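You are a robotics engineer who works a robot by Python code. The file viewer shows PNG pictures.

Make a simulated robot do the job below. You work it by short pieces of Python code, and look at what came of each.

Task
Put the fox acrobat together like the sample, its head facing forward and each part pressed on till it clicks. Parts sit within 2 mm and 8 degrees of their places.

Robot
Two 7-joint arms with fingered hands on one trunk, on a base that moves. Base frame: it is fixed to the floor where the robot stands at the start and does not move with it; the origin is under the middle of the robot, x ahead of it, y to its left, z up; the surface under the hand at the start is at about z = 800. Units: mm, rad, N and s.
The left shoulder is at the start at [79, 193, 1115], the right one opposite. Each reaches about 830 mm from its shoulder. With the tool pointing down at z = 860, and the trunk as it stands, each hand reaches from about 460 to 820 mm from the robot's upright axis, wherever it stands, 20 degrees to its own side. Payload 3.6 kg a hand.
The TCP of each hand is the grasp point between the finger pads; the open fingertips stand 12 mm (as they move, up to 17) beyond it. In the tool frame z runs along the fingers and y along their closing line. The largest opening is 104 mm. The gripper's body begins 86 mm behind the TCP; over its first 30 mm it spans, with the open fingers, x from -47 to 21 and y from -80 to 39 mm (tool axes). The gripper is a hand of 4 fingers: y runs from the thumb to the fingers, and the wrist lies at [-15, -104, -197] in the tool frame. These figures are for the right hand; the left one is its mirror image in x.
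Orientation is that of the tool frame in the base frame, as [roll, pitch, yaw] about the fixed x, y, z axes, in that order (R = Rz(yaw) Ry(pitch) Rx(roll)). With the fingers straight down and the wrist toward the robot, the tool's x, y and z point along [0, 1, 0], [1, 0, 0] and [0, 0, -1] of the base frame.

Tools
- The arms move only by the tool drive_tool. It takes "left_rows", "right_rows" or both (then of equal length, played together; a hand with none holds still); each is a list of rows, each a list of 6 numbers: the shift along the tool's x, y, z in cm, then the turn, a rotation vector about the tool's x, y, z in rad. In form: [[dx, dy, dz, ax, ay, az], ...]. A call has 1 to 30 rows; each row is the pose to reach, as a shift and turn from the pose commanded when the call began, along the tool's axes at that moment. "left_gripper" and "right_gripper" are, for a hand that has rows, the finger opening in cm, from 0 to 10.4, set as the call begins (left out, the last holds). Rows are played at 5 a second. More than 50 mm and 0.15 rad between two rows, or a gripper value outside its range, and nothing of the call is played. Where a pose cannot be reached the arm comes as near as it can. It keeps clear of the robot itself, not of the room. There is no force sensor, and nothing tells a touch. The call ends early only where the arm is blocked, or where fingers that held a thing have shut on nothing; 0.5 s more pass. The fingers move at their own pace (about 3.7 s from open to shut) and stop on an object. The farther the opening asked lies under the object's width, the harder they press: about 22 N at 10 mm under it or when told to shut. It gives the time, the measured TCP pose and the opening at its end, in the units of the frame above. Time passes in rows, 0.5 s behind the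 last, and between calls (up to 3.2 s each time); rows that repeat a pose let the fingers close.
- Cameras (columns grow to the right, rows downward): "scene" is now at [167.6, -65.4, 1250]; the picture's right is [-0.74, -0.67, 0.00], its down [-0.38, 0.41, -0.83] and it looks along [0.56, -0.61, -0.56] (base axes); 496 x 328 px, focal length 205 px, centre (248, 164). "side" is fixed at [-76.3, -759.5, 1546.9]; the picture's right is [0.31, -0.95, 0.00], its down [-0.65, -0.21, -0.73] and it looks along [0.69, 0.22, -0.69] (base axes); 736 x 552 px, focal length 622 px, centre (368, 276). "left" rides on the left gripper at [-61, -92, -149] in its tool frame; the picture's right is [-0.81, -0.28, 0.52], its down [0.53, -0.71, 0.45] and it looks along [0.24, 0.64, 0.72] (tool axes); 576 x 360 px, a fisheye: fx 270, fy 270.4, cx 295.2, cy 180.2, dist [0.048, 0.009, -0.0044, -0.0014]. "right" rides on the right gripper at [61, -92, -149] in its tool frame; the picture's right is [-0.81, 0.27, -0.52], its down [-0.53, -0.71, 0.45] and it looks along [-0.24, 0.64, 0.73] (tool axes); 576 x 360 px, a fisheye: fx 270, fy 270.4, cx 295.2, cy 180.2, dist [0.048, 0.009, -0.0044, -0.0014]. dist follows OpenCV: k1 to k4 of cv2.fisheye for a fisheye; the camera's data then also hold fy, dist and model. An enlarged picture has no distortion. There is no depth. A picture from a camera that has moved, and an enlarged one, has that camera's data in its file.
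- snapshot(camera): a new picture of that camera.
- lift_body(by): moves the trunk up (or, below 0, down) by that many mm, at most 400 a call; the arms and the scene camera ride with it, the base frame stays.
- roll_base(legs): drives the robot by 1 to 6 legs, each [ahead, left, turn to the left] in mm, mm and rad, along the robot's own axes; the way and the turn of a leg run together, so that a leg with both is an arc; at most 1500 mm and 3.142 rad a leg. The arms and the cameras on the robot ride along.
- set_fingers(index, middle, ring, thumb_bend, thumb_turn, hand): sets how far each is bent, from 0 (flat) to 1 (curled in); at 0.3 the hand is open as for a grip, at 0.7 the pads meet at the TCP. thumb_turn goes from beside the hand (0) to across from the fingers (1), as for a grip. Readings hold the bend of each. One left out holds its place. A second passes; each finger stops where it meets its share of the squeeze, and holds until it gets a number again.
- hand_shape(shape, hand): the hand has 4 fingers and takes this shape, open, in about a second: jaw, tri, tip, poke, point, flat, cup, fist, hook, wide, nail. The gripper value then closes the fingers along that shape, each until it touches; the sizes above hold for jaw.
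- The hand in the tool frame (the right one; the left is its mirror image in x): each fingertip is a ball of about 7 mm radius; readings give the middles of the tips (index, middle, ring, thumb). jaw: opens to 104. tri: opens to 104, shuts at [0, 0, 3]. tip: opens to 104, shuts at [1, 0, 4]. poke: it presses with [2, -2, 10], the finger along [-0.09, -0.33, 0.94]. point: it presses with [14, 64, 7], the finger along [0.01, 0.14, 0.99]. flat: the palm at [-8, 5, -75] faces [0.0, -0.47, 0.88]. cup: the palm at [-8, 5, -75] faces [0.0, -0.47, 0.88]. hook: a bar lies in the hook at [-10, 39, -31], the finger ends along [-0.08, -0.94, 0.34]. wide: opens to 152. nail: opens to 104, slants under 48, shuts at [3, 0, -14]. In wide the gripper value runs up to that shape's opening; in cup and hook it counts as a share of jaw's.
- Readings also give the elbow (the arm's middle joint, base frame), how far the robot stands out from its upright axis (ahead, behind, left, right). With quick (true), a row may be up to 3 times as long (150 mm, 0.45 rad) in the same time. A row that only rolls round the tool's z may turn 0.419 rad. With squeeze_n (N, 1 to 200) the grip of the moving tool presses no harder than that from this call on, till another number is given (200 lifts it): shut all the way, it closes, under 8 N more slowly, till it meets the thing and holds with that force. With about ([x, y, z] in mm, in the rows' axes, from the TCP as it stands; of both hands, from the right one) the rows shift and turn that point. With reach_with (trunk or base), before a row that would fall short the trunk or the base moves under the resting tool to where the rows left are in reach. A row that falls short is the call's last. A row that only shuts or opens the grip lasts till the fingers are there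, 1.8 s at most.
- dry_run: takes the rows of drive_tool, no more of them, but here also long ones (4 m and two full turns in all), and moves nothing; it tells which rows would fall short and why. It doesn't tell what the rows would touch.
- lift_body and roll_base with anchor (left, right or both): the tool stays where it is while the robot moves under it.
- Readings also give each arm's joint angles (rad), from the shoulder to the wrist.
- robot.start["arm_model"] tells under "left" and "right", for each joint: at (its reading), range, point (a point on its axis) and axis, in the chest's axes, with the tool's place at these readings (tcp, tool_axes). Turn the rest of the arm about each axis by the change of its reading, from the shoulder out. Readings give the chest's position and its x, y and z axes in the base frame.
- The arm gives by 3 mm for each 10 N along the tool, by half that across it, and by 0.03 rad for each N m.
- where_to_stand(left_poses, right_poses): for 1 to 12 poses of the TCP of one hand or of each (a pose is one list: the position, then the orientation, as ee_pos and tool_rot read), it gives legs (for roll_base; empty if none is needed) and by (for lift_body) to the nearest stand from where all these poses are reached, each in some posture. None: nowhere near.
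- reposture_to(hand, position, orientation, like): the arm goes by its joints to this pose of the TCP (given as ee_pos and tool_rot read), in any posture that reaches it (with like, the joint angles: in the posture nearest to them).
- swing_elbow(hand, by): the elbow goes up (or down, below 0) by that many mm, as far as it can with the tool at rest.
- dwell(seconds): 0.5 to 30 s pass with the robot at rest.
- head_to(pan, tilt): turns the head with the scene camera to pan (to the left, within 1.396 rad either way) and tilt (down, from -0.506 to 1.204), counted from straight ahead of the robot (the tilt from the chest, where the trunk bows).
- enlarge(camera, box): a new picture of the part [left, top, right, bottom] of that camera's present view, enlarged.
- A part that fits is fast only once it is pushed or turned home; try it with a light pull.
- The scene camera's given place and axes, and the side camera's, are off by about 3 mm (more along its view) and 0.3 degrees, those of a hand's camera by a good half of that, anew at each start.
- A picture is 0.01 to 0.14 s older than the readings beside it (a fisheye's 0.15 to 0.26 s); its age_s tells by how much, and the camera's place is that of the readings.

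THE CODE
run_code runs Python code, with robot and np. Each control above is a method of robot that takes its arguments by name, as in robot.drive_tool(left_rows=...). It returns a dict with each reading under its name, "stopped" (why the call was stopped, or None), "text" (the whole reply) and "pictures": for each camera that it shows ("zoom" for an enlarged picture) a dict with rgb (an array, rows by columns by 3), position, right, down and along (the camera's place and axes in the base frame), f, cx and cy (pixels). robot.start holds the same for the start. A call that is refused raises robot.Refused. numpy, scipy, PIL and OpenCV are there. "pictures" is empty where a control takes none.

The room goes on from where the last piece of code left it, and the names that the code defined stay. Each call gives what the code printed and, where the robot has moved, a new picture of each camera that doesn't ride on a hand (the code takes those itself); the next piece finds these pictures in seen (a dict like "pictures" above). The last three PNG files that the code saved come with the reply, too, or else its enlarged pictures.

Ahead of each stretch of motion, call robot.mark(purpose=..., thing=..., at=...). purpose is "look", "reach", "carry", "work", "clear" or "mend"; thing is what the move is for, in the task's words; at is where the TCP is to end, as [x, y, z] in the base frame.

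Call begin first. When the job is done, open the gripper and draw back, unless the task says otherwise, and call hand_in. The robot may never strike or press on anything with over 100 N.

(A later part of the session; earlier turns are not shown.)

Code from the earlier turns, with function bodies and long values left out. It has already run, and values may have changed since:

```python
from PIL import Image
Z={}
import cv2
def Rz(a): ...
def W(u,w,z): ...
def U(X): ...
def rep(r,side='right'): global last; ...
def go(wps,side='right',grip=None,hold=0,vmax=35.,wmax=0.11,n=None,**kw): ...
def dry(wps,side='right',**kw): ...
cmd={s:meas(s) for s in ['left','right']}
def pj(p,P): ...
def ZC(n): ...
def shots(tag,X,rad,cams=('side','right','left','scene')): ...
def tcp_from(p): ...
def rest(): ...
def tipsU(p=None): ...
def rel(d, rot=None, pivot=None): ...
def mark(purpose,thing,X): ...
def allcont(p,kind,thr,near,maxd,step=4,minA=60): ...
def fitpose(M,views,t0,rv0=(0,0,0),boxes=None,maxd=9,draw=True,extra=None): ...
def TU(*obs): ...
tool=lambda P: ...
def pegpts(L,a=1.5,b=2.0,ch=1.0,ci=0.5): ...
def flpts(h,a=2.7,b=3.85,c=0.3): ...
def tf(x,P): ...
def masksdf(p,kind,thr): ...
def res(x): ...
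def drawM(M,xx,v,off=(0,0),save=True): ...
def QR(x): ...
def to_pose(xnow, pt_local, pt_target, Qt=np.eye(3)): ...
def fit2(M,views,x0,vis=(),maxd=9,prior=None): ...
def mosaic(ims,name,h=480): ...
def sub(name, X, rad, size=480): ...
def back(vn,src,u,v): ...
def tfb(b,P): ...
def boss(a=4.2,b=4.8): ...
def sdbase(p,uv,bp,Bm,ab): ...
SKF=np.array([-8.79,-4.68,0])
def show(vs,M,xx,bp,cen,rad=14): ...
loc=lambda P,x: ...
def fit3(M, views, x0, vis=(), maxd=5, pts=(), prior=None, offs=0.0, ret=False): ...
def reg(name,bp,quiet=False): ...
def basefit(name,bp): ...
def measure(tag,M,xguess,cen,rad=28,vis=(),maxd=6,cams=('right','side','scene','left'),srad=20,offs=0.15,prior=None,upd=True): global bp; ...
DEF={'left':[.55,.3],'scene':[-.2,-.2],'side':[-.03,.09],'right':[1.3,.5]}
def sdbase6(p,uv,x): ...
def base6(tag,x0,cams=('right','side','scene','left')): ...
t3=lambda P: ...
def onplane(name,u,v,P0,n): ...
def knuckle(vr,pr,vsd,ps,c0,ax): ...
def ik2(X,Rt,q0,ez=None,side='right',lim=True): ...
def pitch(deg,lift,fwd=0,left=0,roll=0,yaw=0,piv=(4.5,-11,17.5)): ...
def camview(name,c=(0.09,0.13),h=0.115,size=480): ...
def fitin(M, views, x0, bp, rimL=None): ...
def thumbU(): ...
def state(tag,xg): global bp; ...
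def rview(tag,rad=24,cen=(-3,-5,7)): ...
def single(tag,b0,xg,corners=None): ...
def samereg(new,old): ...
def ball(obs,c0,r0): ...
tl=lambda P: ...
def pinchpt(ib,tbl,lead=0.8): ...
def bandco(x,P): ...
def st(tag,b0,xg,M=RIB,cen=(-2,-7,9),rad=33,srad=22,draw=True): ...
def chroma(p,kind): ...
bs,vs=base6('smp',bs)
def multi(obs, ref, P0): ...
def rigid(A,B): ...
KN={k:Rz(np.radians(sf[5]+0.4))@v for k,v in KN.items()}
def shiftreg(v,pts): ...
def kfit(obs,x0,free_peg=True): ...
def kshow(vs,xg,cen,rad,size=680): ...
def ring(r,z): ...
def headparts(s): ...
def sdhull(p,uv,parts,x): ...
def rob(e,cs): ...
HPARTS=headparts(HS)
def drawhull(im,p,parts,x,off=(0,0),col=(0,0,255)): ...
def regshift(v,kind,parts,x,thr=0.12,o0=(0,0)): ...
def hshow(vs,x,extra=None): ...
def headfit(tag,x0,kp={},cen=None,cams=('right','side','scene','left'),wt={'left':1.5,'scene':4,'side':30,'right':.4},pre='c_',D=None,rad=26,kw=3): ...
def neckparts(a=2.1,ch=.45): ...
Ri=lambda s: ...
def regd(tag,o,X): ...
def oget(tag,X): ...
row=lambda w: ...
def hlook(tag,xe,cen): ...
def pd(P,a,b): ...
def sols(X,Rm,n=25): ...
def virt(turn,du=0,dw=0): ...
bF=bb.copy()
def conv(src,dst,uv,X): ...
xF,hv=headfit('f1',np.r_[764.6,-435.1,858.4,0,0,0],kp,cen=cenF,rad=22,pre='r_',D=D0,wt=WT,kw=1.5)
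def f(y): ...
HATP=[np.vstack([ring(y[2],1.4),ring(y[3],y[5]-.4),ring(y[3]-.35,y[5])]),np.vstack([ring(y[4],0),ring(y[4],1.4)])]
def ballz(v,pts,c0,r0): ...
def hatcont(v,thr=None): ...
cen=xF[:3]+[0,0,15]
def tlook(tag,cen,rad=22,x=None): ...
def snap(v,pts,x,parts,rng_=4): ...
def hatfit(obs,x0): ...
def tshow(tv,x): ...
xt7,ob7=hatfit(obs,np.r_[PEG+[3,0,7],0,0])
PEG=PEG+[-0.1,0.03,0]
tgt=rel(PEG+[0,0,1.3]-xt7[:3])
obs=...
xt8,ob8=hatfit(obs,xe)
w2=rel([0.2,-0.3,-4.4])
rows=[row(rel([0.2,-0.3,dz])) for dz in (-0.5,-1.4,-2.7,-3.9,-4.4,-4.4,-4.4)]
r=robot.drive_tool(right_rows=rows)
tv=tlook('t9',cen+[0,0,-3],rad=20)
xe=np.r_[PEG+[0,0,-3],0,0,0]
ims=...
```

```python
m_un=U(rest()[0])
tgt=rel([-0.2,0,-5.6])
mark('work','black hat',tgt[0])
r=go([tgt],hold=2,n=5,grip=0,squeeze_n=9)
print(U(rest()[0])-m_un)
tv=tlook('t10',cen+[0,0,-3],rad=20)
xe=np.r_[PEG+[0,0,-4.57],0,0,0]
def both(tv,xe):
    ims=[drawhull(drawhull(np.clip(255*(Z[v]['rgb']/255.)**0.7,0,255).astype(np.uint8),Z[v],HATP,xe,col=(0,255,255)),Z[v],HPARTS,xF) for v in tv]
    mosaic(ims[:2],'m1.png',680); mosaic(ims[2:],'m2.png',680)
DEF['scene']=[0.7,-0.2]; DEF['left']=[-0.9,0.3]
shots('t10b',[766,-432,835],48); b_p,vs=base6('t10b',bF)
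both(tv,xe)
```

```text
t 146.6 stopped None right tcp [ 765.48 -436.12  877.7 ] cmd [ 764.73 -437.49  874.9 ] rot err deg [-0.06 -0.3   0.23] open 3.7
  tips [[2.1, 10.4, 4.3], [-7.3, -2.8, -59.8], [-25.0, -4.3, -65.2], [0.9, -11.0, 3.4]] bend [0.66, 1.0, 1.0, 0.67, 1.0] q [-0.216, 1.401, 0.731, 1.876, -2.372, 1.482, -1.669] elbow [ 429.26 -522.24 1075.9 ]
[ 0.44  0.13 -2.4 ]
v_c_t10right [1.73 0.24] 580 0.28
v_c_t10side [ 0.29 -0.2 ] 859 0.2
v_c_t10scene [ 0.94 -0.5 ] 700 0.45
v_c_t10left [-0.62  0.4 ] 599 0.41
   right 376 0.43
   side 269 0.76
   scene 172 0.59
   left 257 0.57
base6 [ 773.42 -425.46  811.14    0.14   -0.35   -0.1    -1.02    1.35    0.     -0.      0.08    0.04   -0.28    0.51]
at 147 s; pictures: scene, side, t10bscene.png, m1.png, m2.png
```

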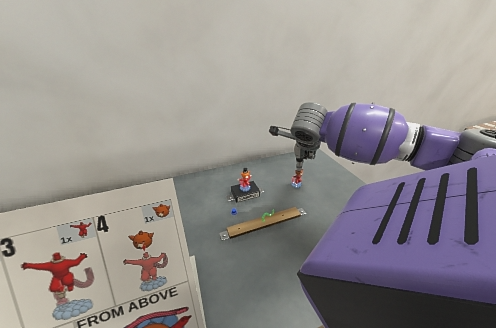

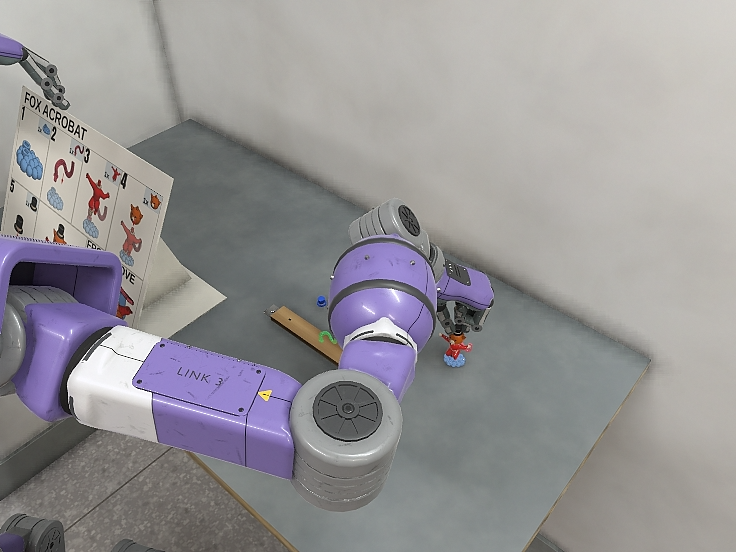

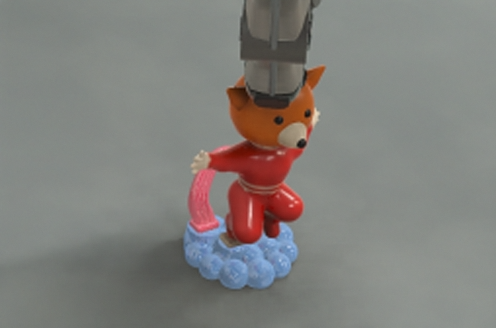

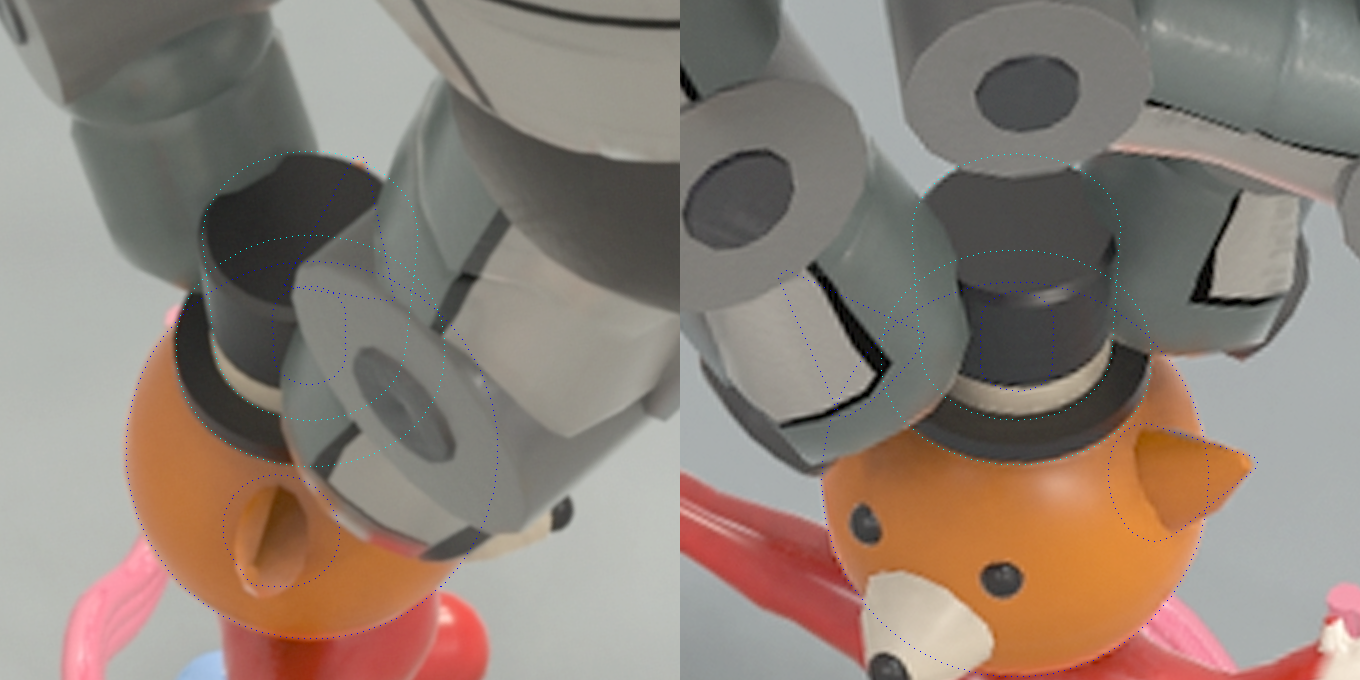

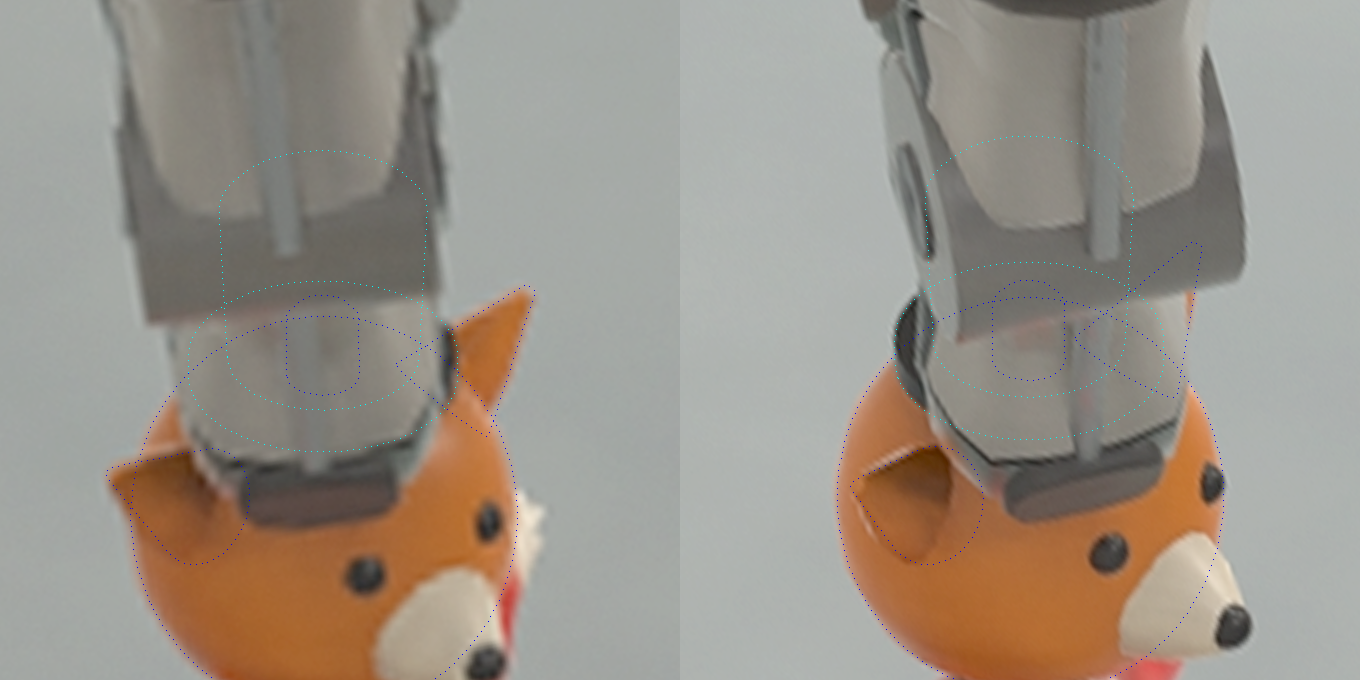

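```python
tgt=rel([0.2,0,6.0])
mark('work','black hat',tgt[0])
r=go([tgt],hold=2,n=3)
shots('t11b',[766,-432,845],55); b_q,vs=base6('t11b',b_p+[0,0,2,0,0,0])
xF0=xF.copy(); dF=tf(b_q,QR(bF).T@(xF0[:3]-bF[:3]))-xF0[:3]; print('figure shift at head',dF)
xF=xF0+np.r_[dF,0,0,0]
tv=tlook('t11',cen+[0,0,-3]+dF,rad=20)
both(tv,np.r_[PEG+dF+[0,0,-4.57],0,0,0])
ims=[Z[sub('r_'+t+'side',[765,-433,840],42,680)]['rgb'] for t in ('t10b','t11b')]
mosaic(ims,'m3.png',680)
```

```text
t 147.7 stopped None right tcp [ 764.06 -436.6   880.7 ] cmd [ 764.93 -437.49  880.9 ] rot err deg [-0.02 -0.18  0.23] open 3.6
  tips [[2.1, 10.4, 4.3], [-7.3, -2.8, -59.8], [-25.0, -4.3, -65.2], [0.9, -11.0, 3.4]] bend [0.66, 1.0, 1.0, 0.67, 1.0] q [-0.211, 1.396, 0.744, 1.881, -2.368, 1.496, -1.681] elbow [ 430.33 -522.99 1076.4 ]
   right 303 0.44
   side 237 0.76
   scene 141 0.59
   left 204 0.56
base6 [ 770.16 -422.8   813.21    2.68    1.45   -0.1    -1.35    0.01    0.     -0.      0.07   -0.05   -0.37    0.73]
figure shift at head [-1.81  0.87  1.47]
v_c_t11right [0.6 0.4] 571 0.26
v_c_t11side [-0.18  0.16] 882 0.19
v_c_t11scene [ 0.68 -0.08] 755 0.41
v_c_t11left [-0.79  1.17] 619 0.4
at 148 s; pictures: scene, side, m1.png, m2.png, m3.png
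```

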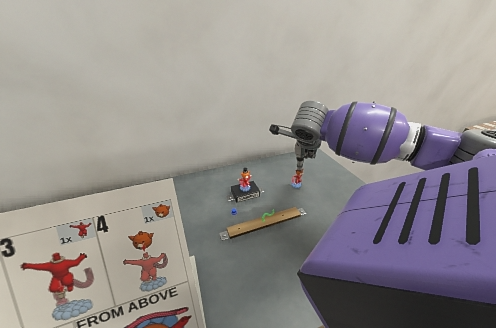

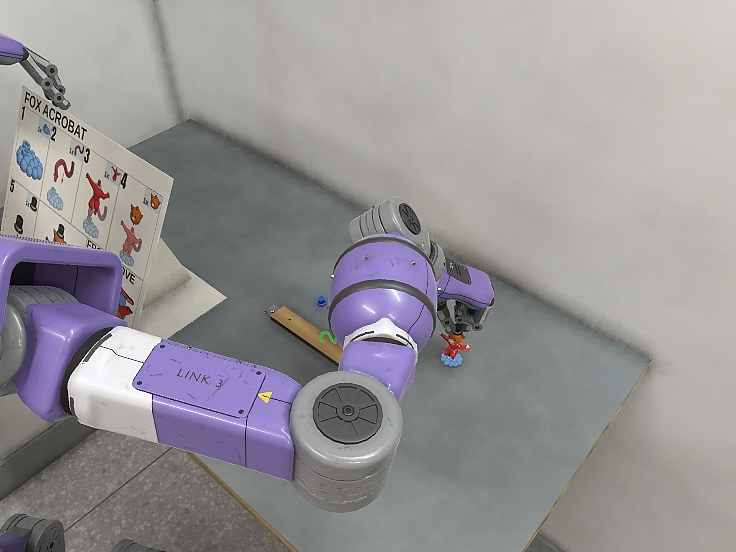

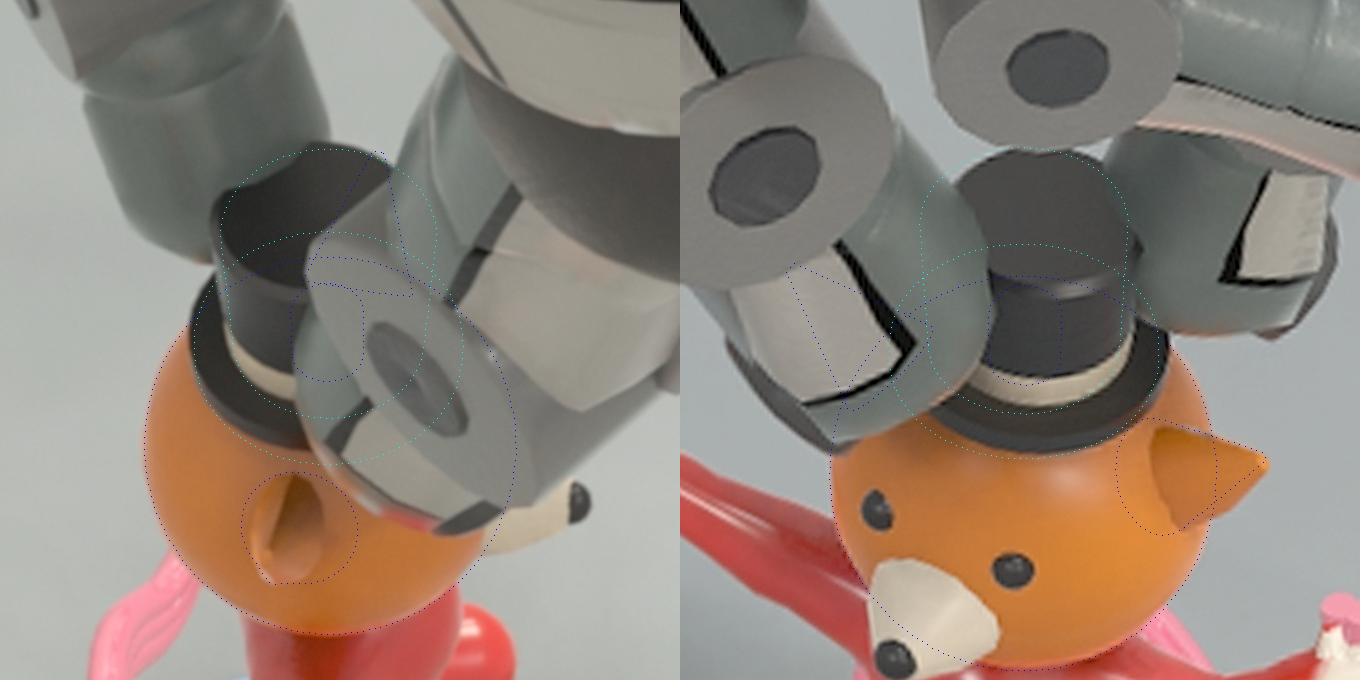

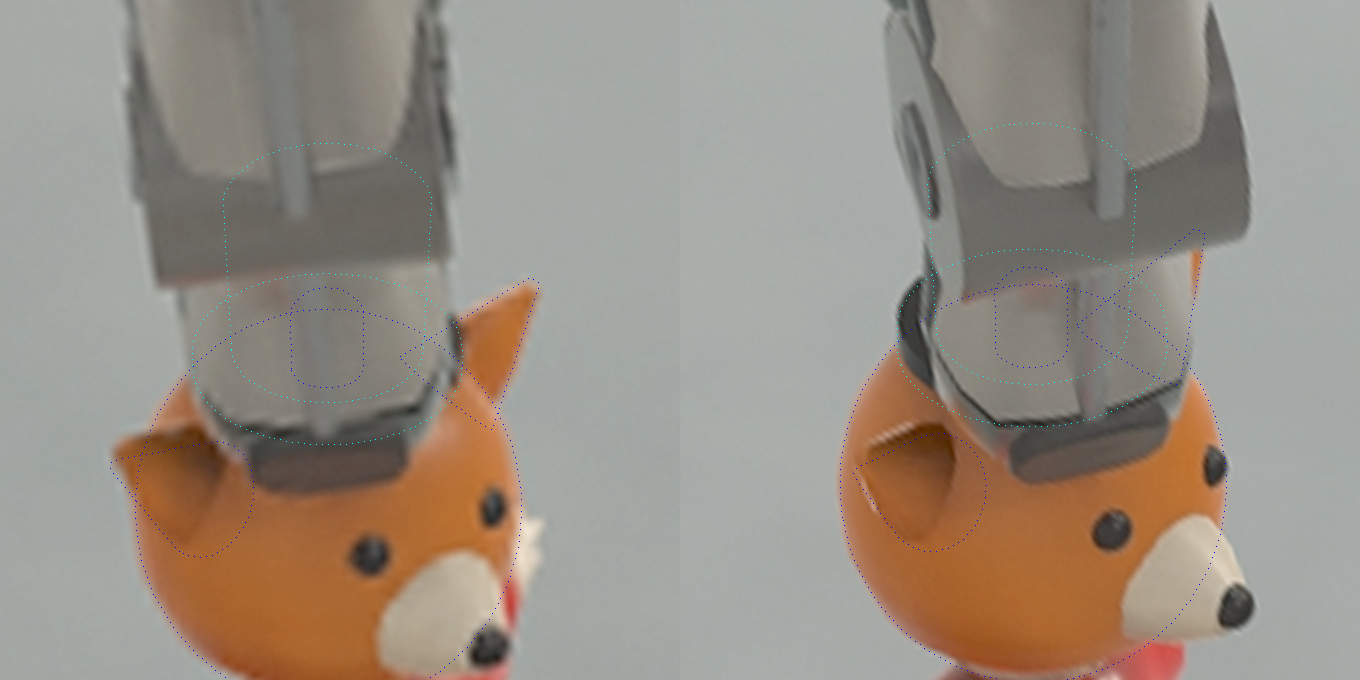

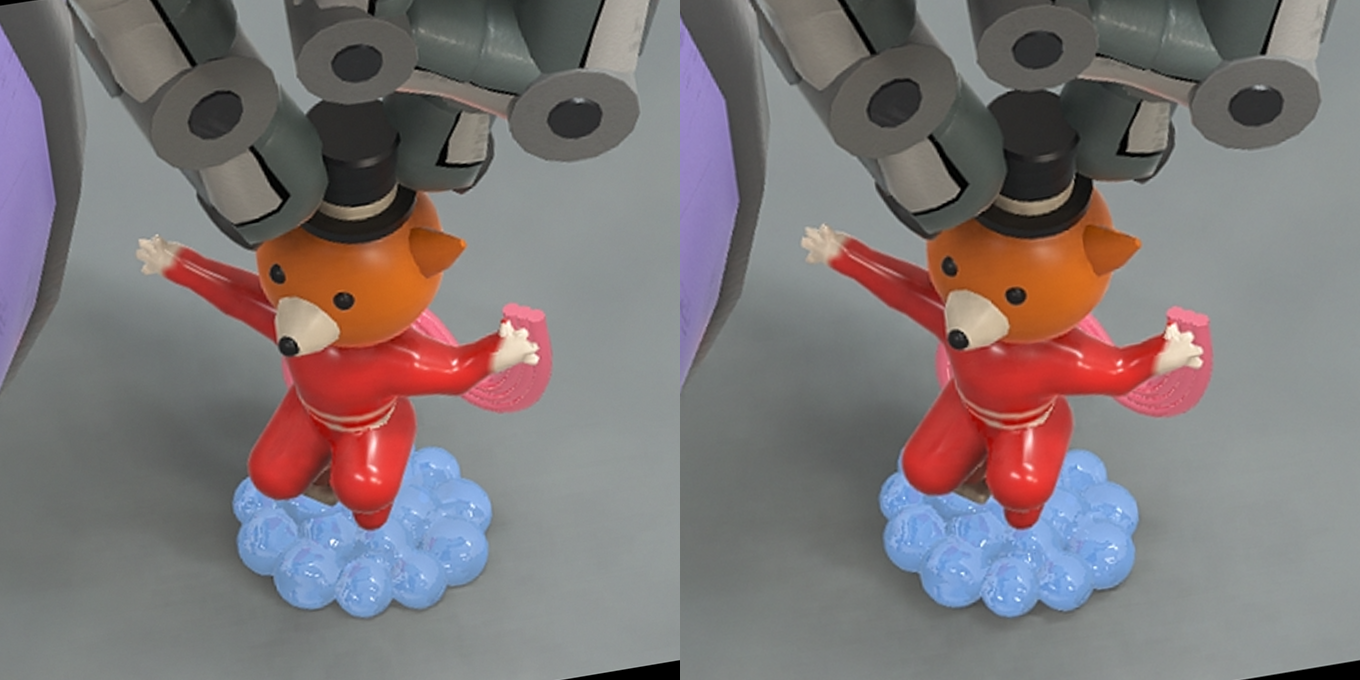

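```python
xF=xF0
tgt=rel([-1.2,1.2,-2.3])
mark('work','black hat',tgt[0])
r=go([tgt],n=3)
mark('clear','black hat',rel([0,0,90])[0])
r=go([rel([0,0,0])],n=1,grip=2.8)
shots('t12',[764,-430,845],55); b_r,vs=base6('t12',np.r_[b_q[:2],811.3,0,0,0])
ims=[Z[sub(v,[763,-431,848],46,680)]['rgb'] for v in vs]
mosaic(ims[:2],'m1.png',680); mosaic(ims[2:],'m2.png',680)
```

```text
t 148.4 stopped None right tcp [ 763.64 -436.13  880.  ] cmd [ 763.73 -436.29  878.6 ] rot err deg [-0.02 -0.18  0.23] open 3.6
  tips [[2.1, 10.4, 4.3], [-7.3, -2.8, -59.8], [-25.0, -4.3, -65.2], [0.9, -11.0, 3.4]] bend [0.66, 1.0, 1.0, 0.67, 1.0] q [-0.211, 1.393, 0.74, 1.885, -2.372, 1.496, -1.677] elbow [ 428.39 -518.59 1075.3 ]
t 150.0 stopped None right tcp [ 763.51 -436.07  879.6 ] cmd [ 763.73 -436.29  878.6 ] rot err deg [-0.1  -0.1   0.23] open 27.1
  tips [[-0.6, 22.2, 3.6], [-8.6, -5.3, -49.5], [-25.3, -6.5, -56.3], [0.0, -21.9, 3.1]] bend [0.58, 0.94, 0.95, 0.6, 1.0] q [-0.213, 1.393, 0.74, 1.885, -2.372, 1.496, -1.677] elbow [ 428.39 -518.59 1075.3 ]
   right 320 0.43
   side 230 0.76
   scene 147 0.56
   left 217 0.57
base6 [ 769.87 -422.4   811.26   -0.26   -0.55    0.02   -0.2     1.37    0.     -0.      0.08   -0.01   -0.41    0.54]
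at 150 s; pictures: scene, side, t12scene.png, m1.png, m2.png
```

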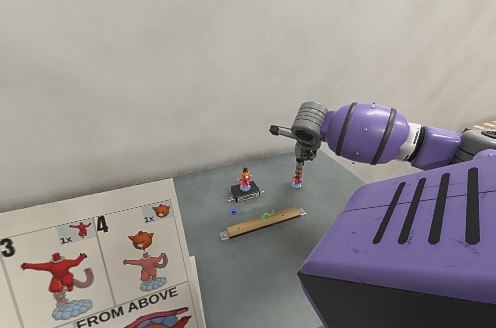

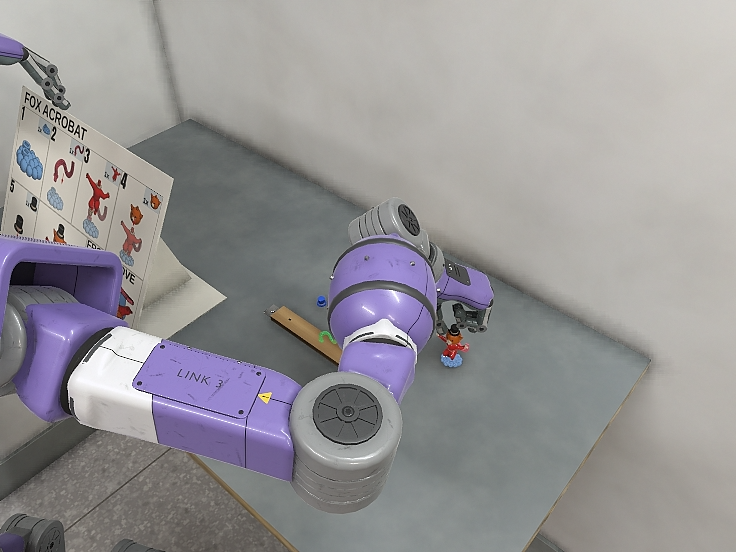

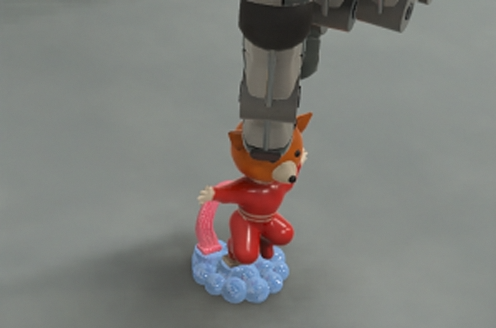

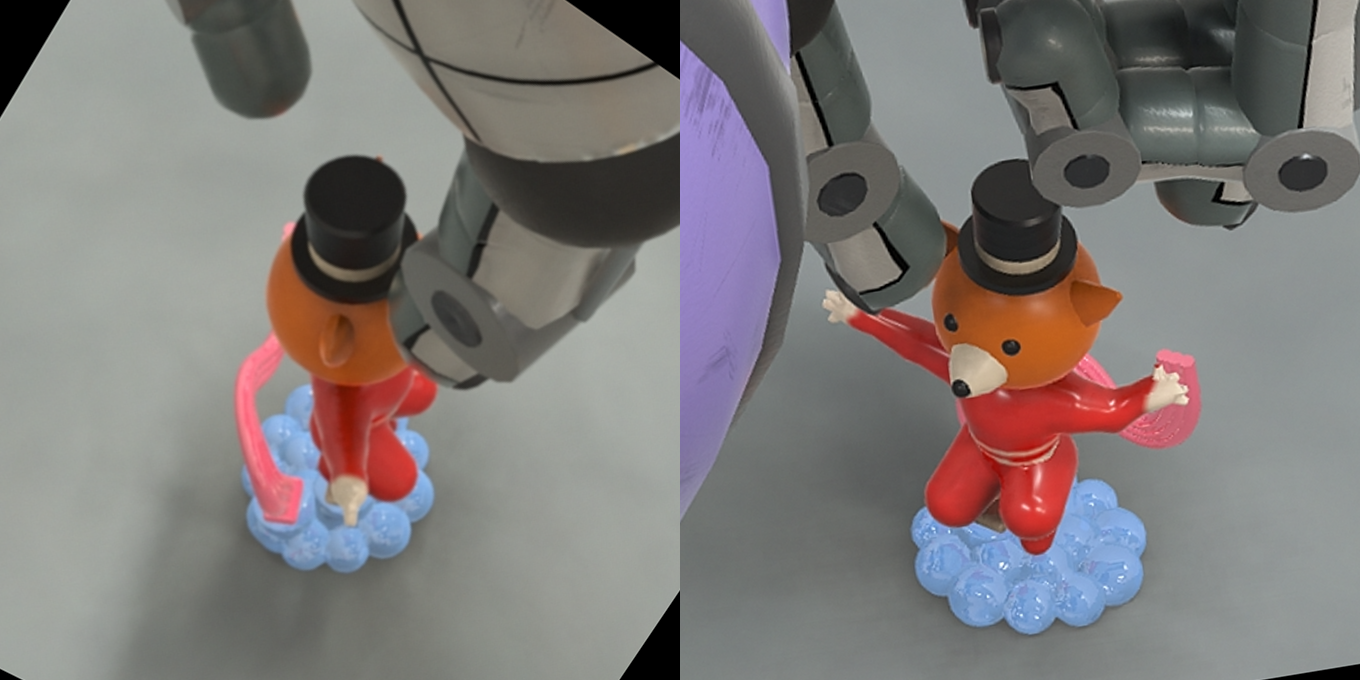

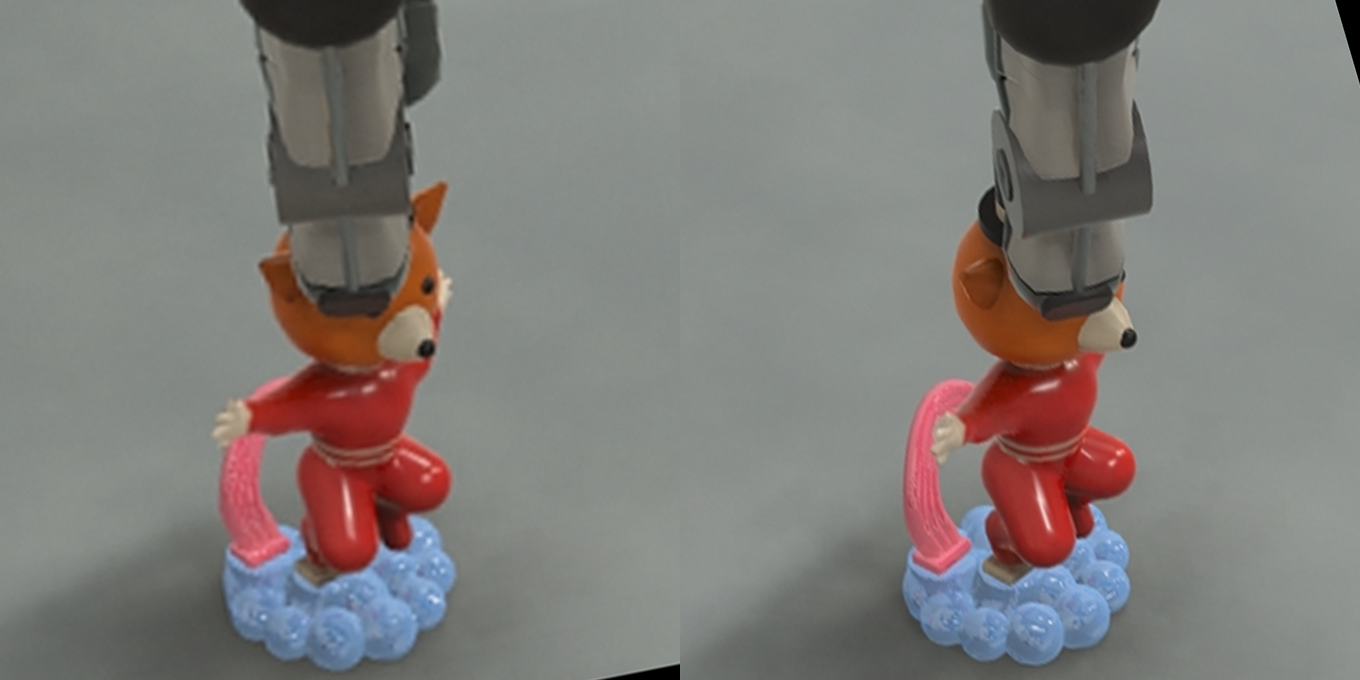

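```python
wp=[rel([0,0,45]),rel([-15,15,125])]
dry(wp)
mark('clear','black hat',wp[-1][0])
r=go(wp,grip=5.0,hold=2,vmax=30)
shots('z',[763,-430,845],55); bZ,vs=base6('z',b_r)
ims=[Z[sub(v,[763,-431,843],46,600)]['rgb'] for v in vs]
mosaic(ims[1:],'m1.png',600)
print(bs)
ok=[]
for c in ('side','scene','left','right'):
    try: shots('zs',[784,-254,868],55,cams=(c,)); ok.append(c)
    except Exception as e: print(c,e)
mosaic([Z[sub('c_zs'+c,[784,-254,866],46,600)]['rgb'] for c in ok[:3]],'m2.png',600)
mosaic(ims[1:],'m1.png',600); Image.fromarray(ims[0]).save('m3.png')
```

```text
6 rows: every row is in reach
right fingertips at the last pose, as now bent (base frame): [[538.0, -696.0, 1001.0], [520.0, -673.0, 1053.0], [503.0, -678.0, 1060.0], [521.0, -656.0, 1001.0]]
t 151.9 stopped None right tcp [ 749.33 -419.44 1003.2 ] cmd [ 748.73 -421.29 1003.6 ] rot err deg [-0.02 -0.18  0.23] open 48.5
  tips [[0.1, 31.2, 3.9], [-9.2, -4.7, -47.8], [-24.5, -7.5, -55.4], [0.3, -33.3, 2.8]] bend [0.5, 0.93, 0.95, 0.51, 1.0] q [-0.054, 1.456, 0.96, 1.937, -2.236, 1.829, -1.824] elbow [ 444.37 -515.08 1097.  ]
   right 320 0.42
   side 232 0.76
   scene 149 0.56
   left 210 0.57
base6 [ 769.92 -422.41  811.23   -0.25   -0.47   -0.13   -2.36    2.11    0.     -0.      0.08   -0.02   -0.35    0.71]
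[ 792.14 -246.99  835.37    0.03   -1.24   -3.38]
at 152 s; pictures: scene, side, m2.png, m1.png, m3.png
```

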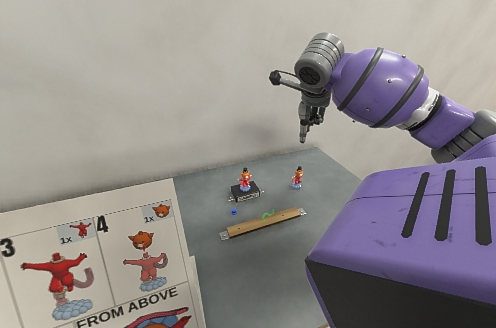

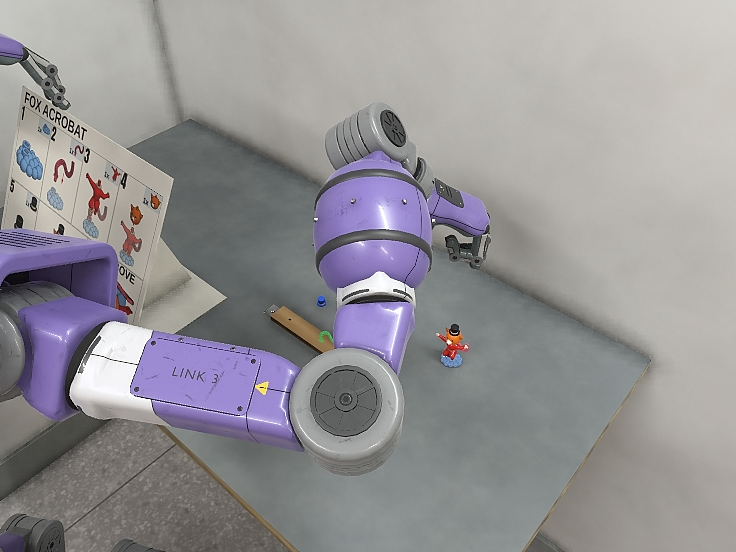

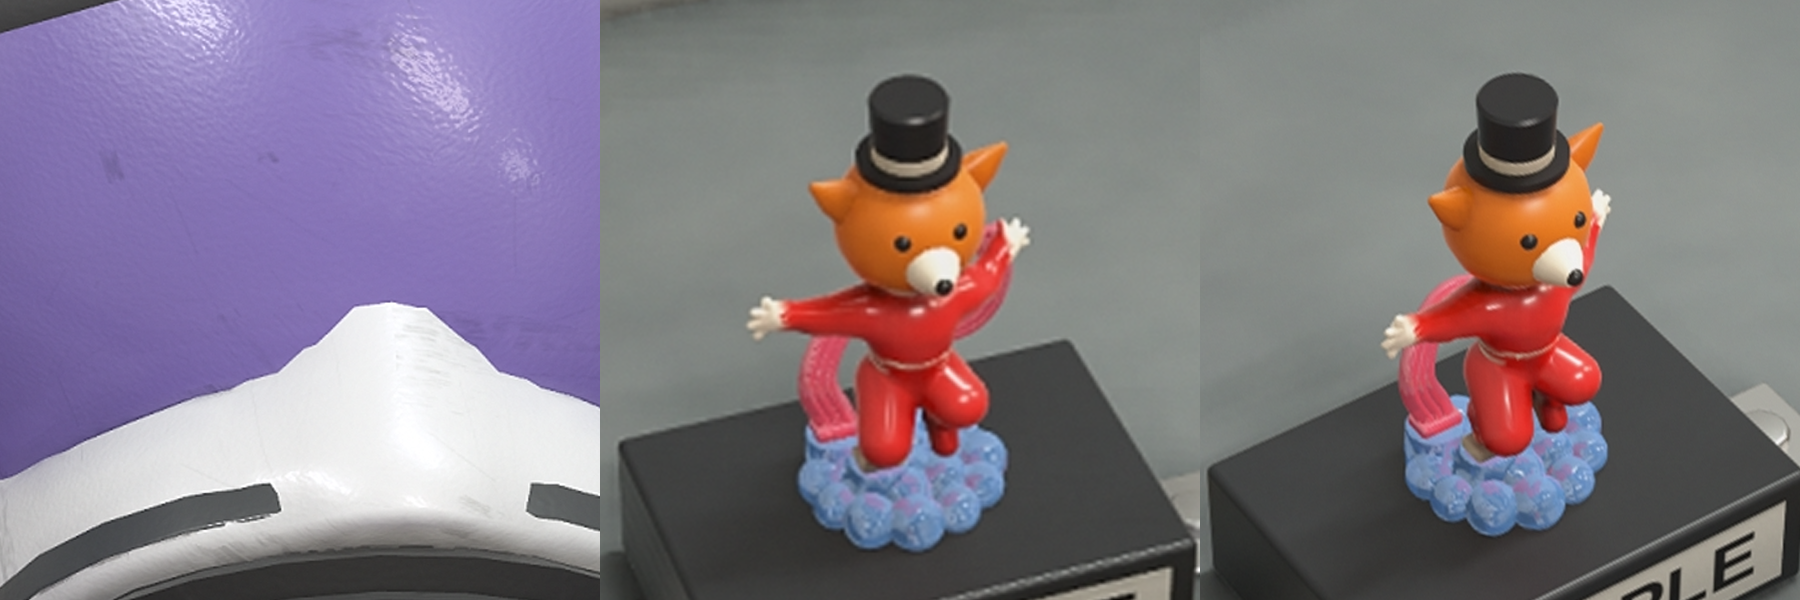

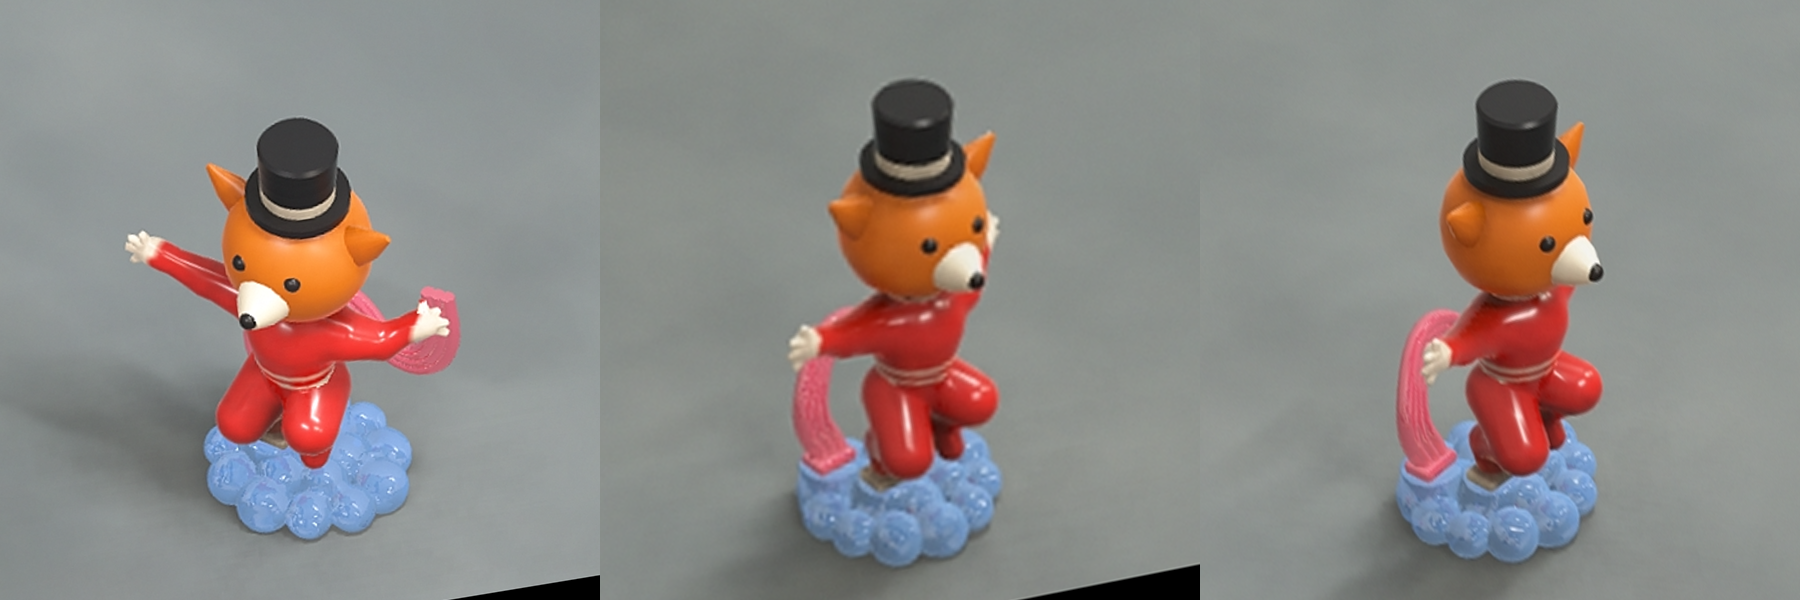

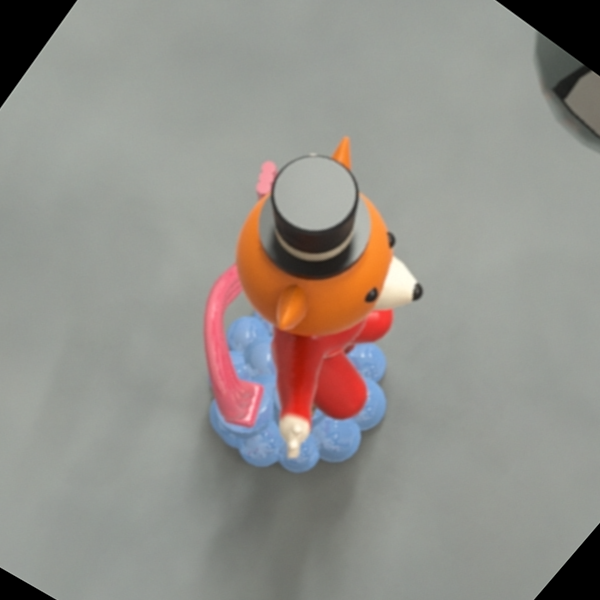

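```python
ob={'v_r_zside':dict(hat=(298,148),nose=(248,321),eR=(238,263),eL=(292,285),earR=(208,166),earL=(388,240),Rh=(143,247),Lh=(432,321)),
'v_r_zscene':dict(hat=(312,102),nose=(376,281),eR=(329,246),eL=(377,226),earR=(230,205),earL=(393,133),Rh=(205,345)),
'v_r_zleft':dict(hat=(317,104),nose=(396,272),eR=(347,244),eL=(387,216),earL=(381,123),Rh=(237,358)),
'v_r_zright':dict(hat=(315,193),nose=(416,291),eR=(372,295),earL=(346,139),earR=(284,327),Rh=(294,432))}
Pz=multi(ob,{'v_r_zside':30,'v_r_zscene':10,'v_r_zleft':10,'v_r_zright':3},np.array([761,-432,855.]))
sf=tf(bZ,SKF); Rb=Rz(np.radians(bZ[5])).T
for k,v in Pz.items(): print(k,Rb@(v-sf),'diff to sample',Rb@(v-sf)-KN[k])
d=Pz['earR']-Pz['earL']; print('head yaw vs base',np.degrees(np.arctan2(-d[0],d[1]))-bZ[5])
# same side view of sample (earlier picture) and figure
a=Z[sub('r_smpside',tf(bs,[-8,-7,26]),42,680)]['rgb']; b=Z[sub('r_zside',tf(bZ,[-8,-7,26]),42,680)]['rgb']
mosaic([a,b],'m1.png',680)
```

```text
rms 0.19 [ 0.   -0.    0.01 -0.   -0.01  0.01  0.09  0.13]
Lh [ 110.76   28.88 -100.36] diff to sample [ 104.58   53.46 -134.7 ]
Rh [-4.91 19.21 38.09] diff to sample [ 0.18 -0.35 -0.26]
eL [-10.4   -9.32  50.47] diff to sample [-0.21  0.09  0.06]
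eR [-10.28  -0.21  50.56] diff to sample [-0.03  0.15  0.06]
earL [ -0.28 -20.25  57.  ] diff to sample [-0.01  0.33 -0.32]
earR [-0.32 10.61 56.93] diff to sample [-0.07  0.09 -0.14]
hat [-0.17 -4.99 68.98] diff to sample [ 0.15 -0.26 -0.04]
nose [-15.8   -4.89  45.28] diff to sample [-0.19 -0.06  0.15]
head yaw vs base 0.06887041500342439
at 152 s; pictures: m1.png
```

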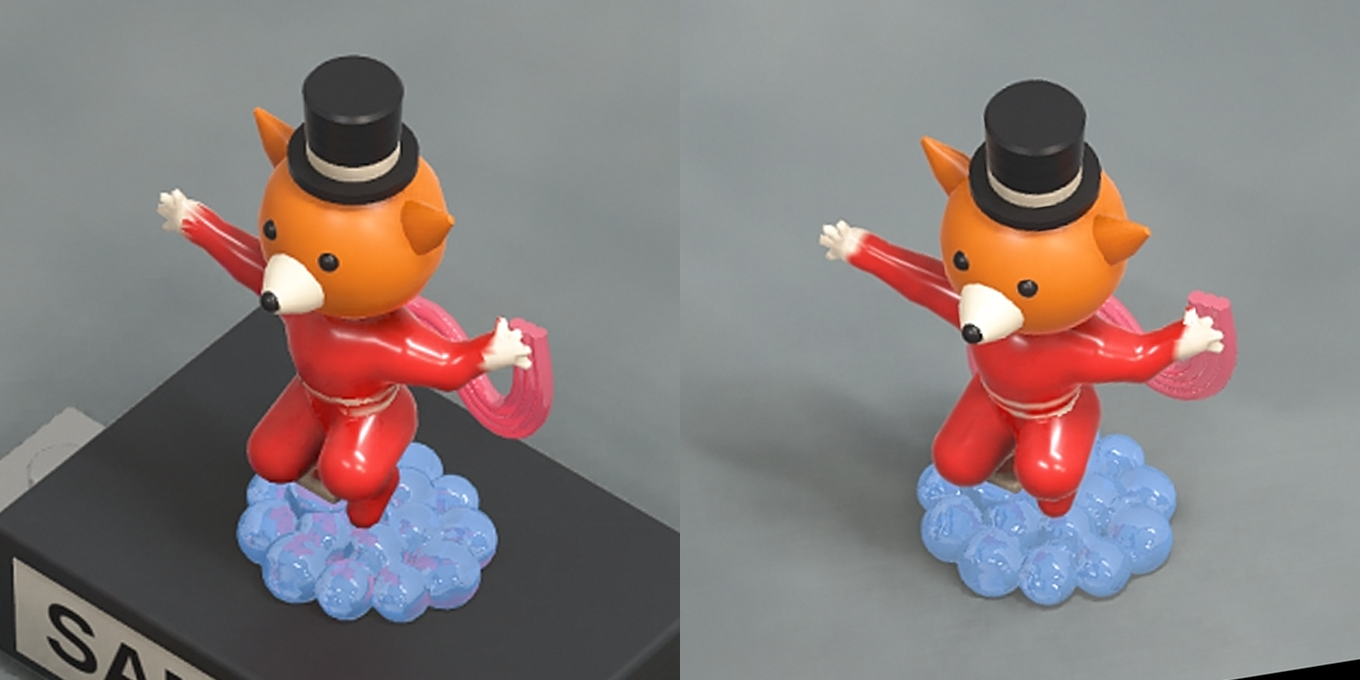

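```python
sub('r_zright',[763,-431,843],46,600)
tip=TU(('v_r_zside',529,300),('v_r_zright',266,178))
tl=QR(bZ).T@(tip-bZ[:3]); print(tl)
Ps=tf(np.r_[bs[:3],0,0,0],tl); Ps2=tf(bs,tl)
ims=[]
for c in ('side','scene','left','right'):
    n=sub('r_smp'+c,Ps,10,400); im=Z[n]['rgb'].copy(); cv2.circle(im,tuple(pj(Z[n],Ps).astype(int)),3,(0,255,0),-1); cv2.circle(im,tuple(pj(Z[n],Ps2).astype(int)),3,(0,0,255),-1); ims.append(im)
mosaic(ims,'m1.png',400)
```

```text
[ 774.12 -449.03  843.23] [0.05 0.05]
[  4.52 -26.74  31.85]
at 152 s; pictures: m1.png
```

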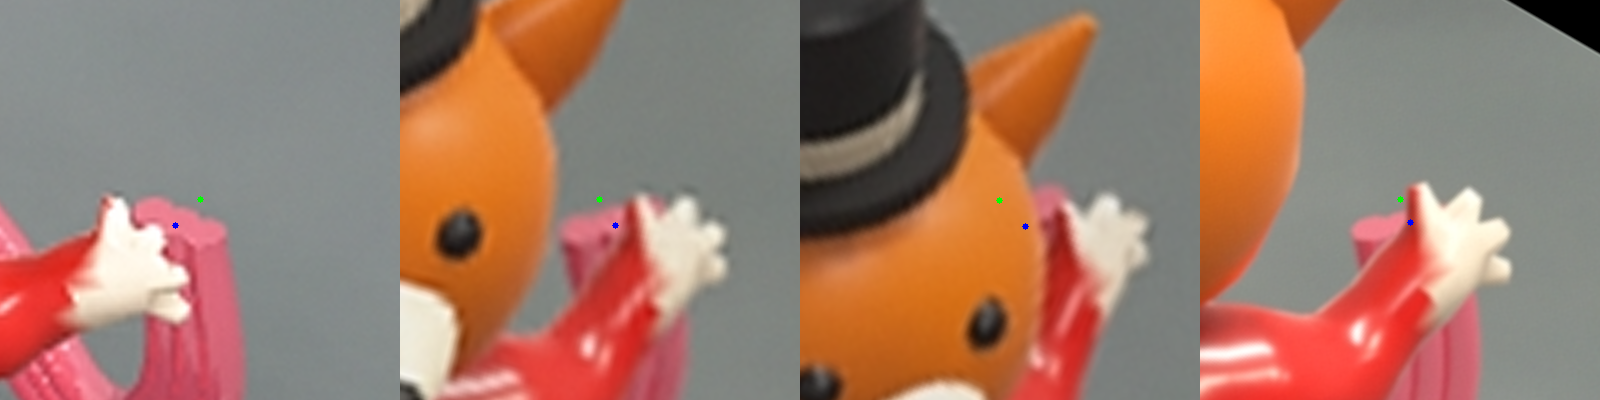

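Request:
hand_in()

```text
Handed in.
```

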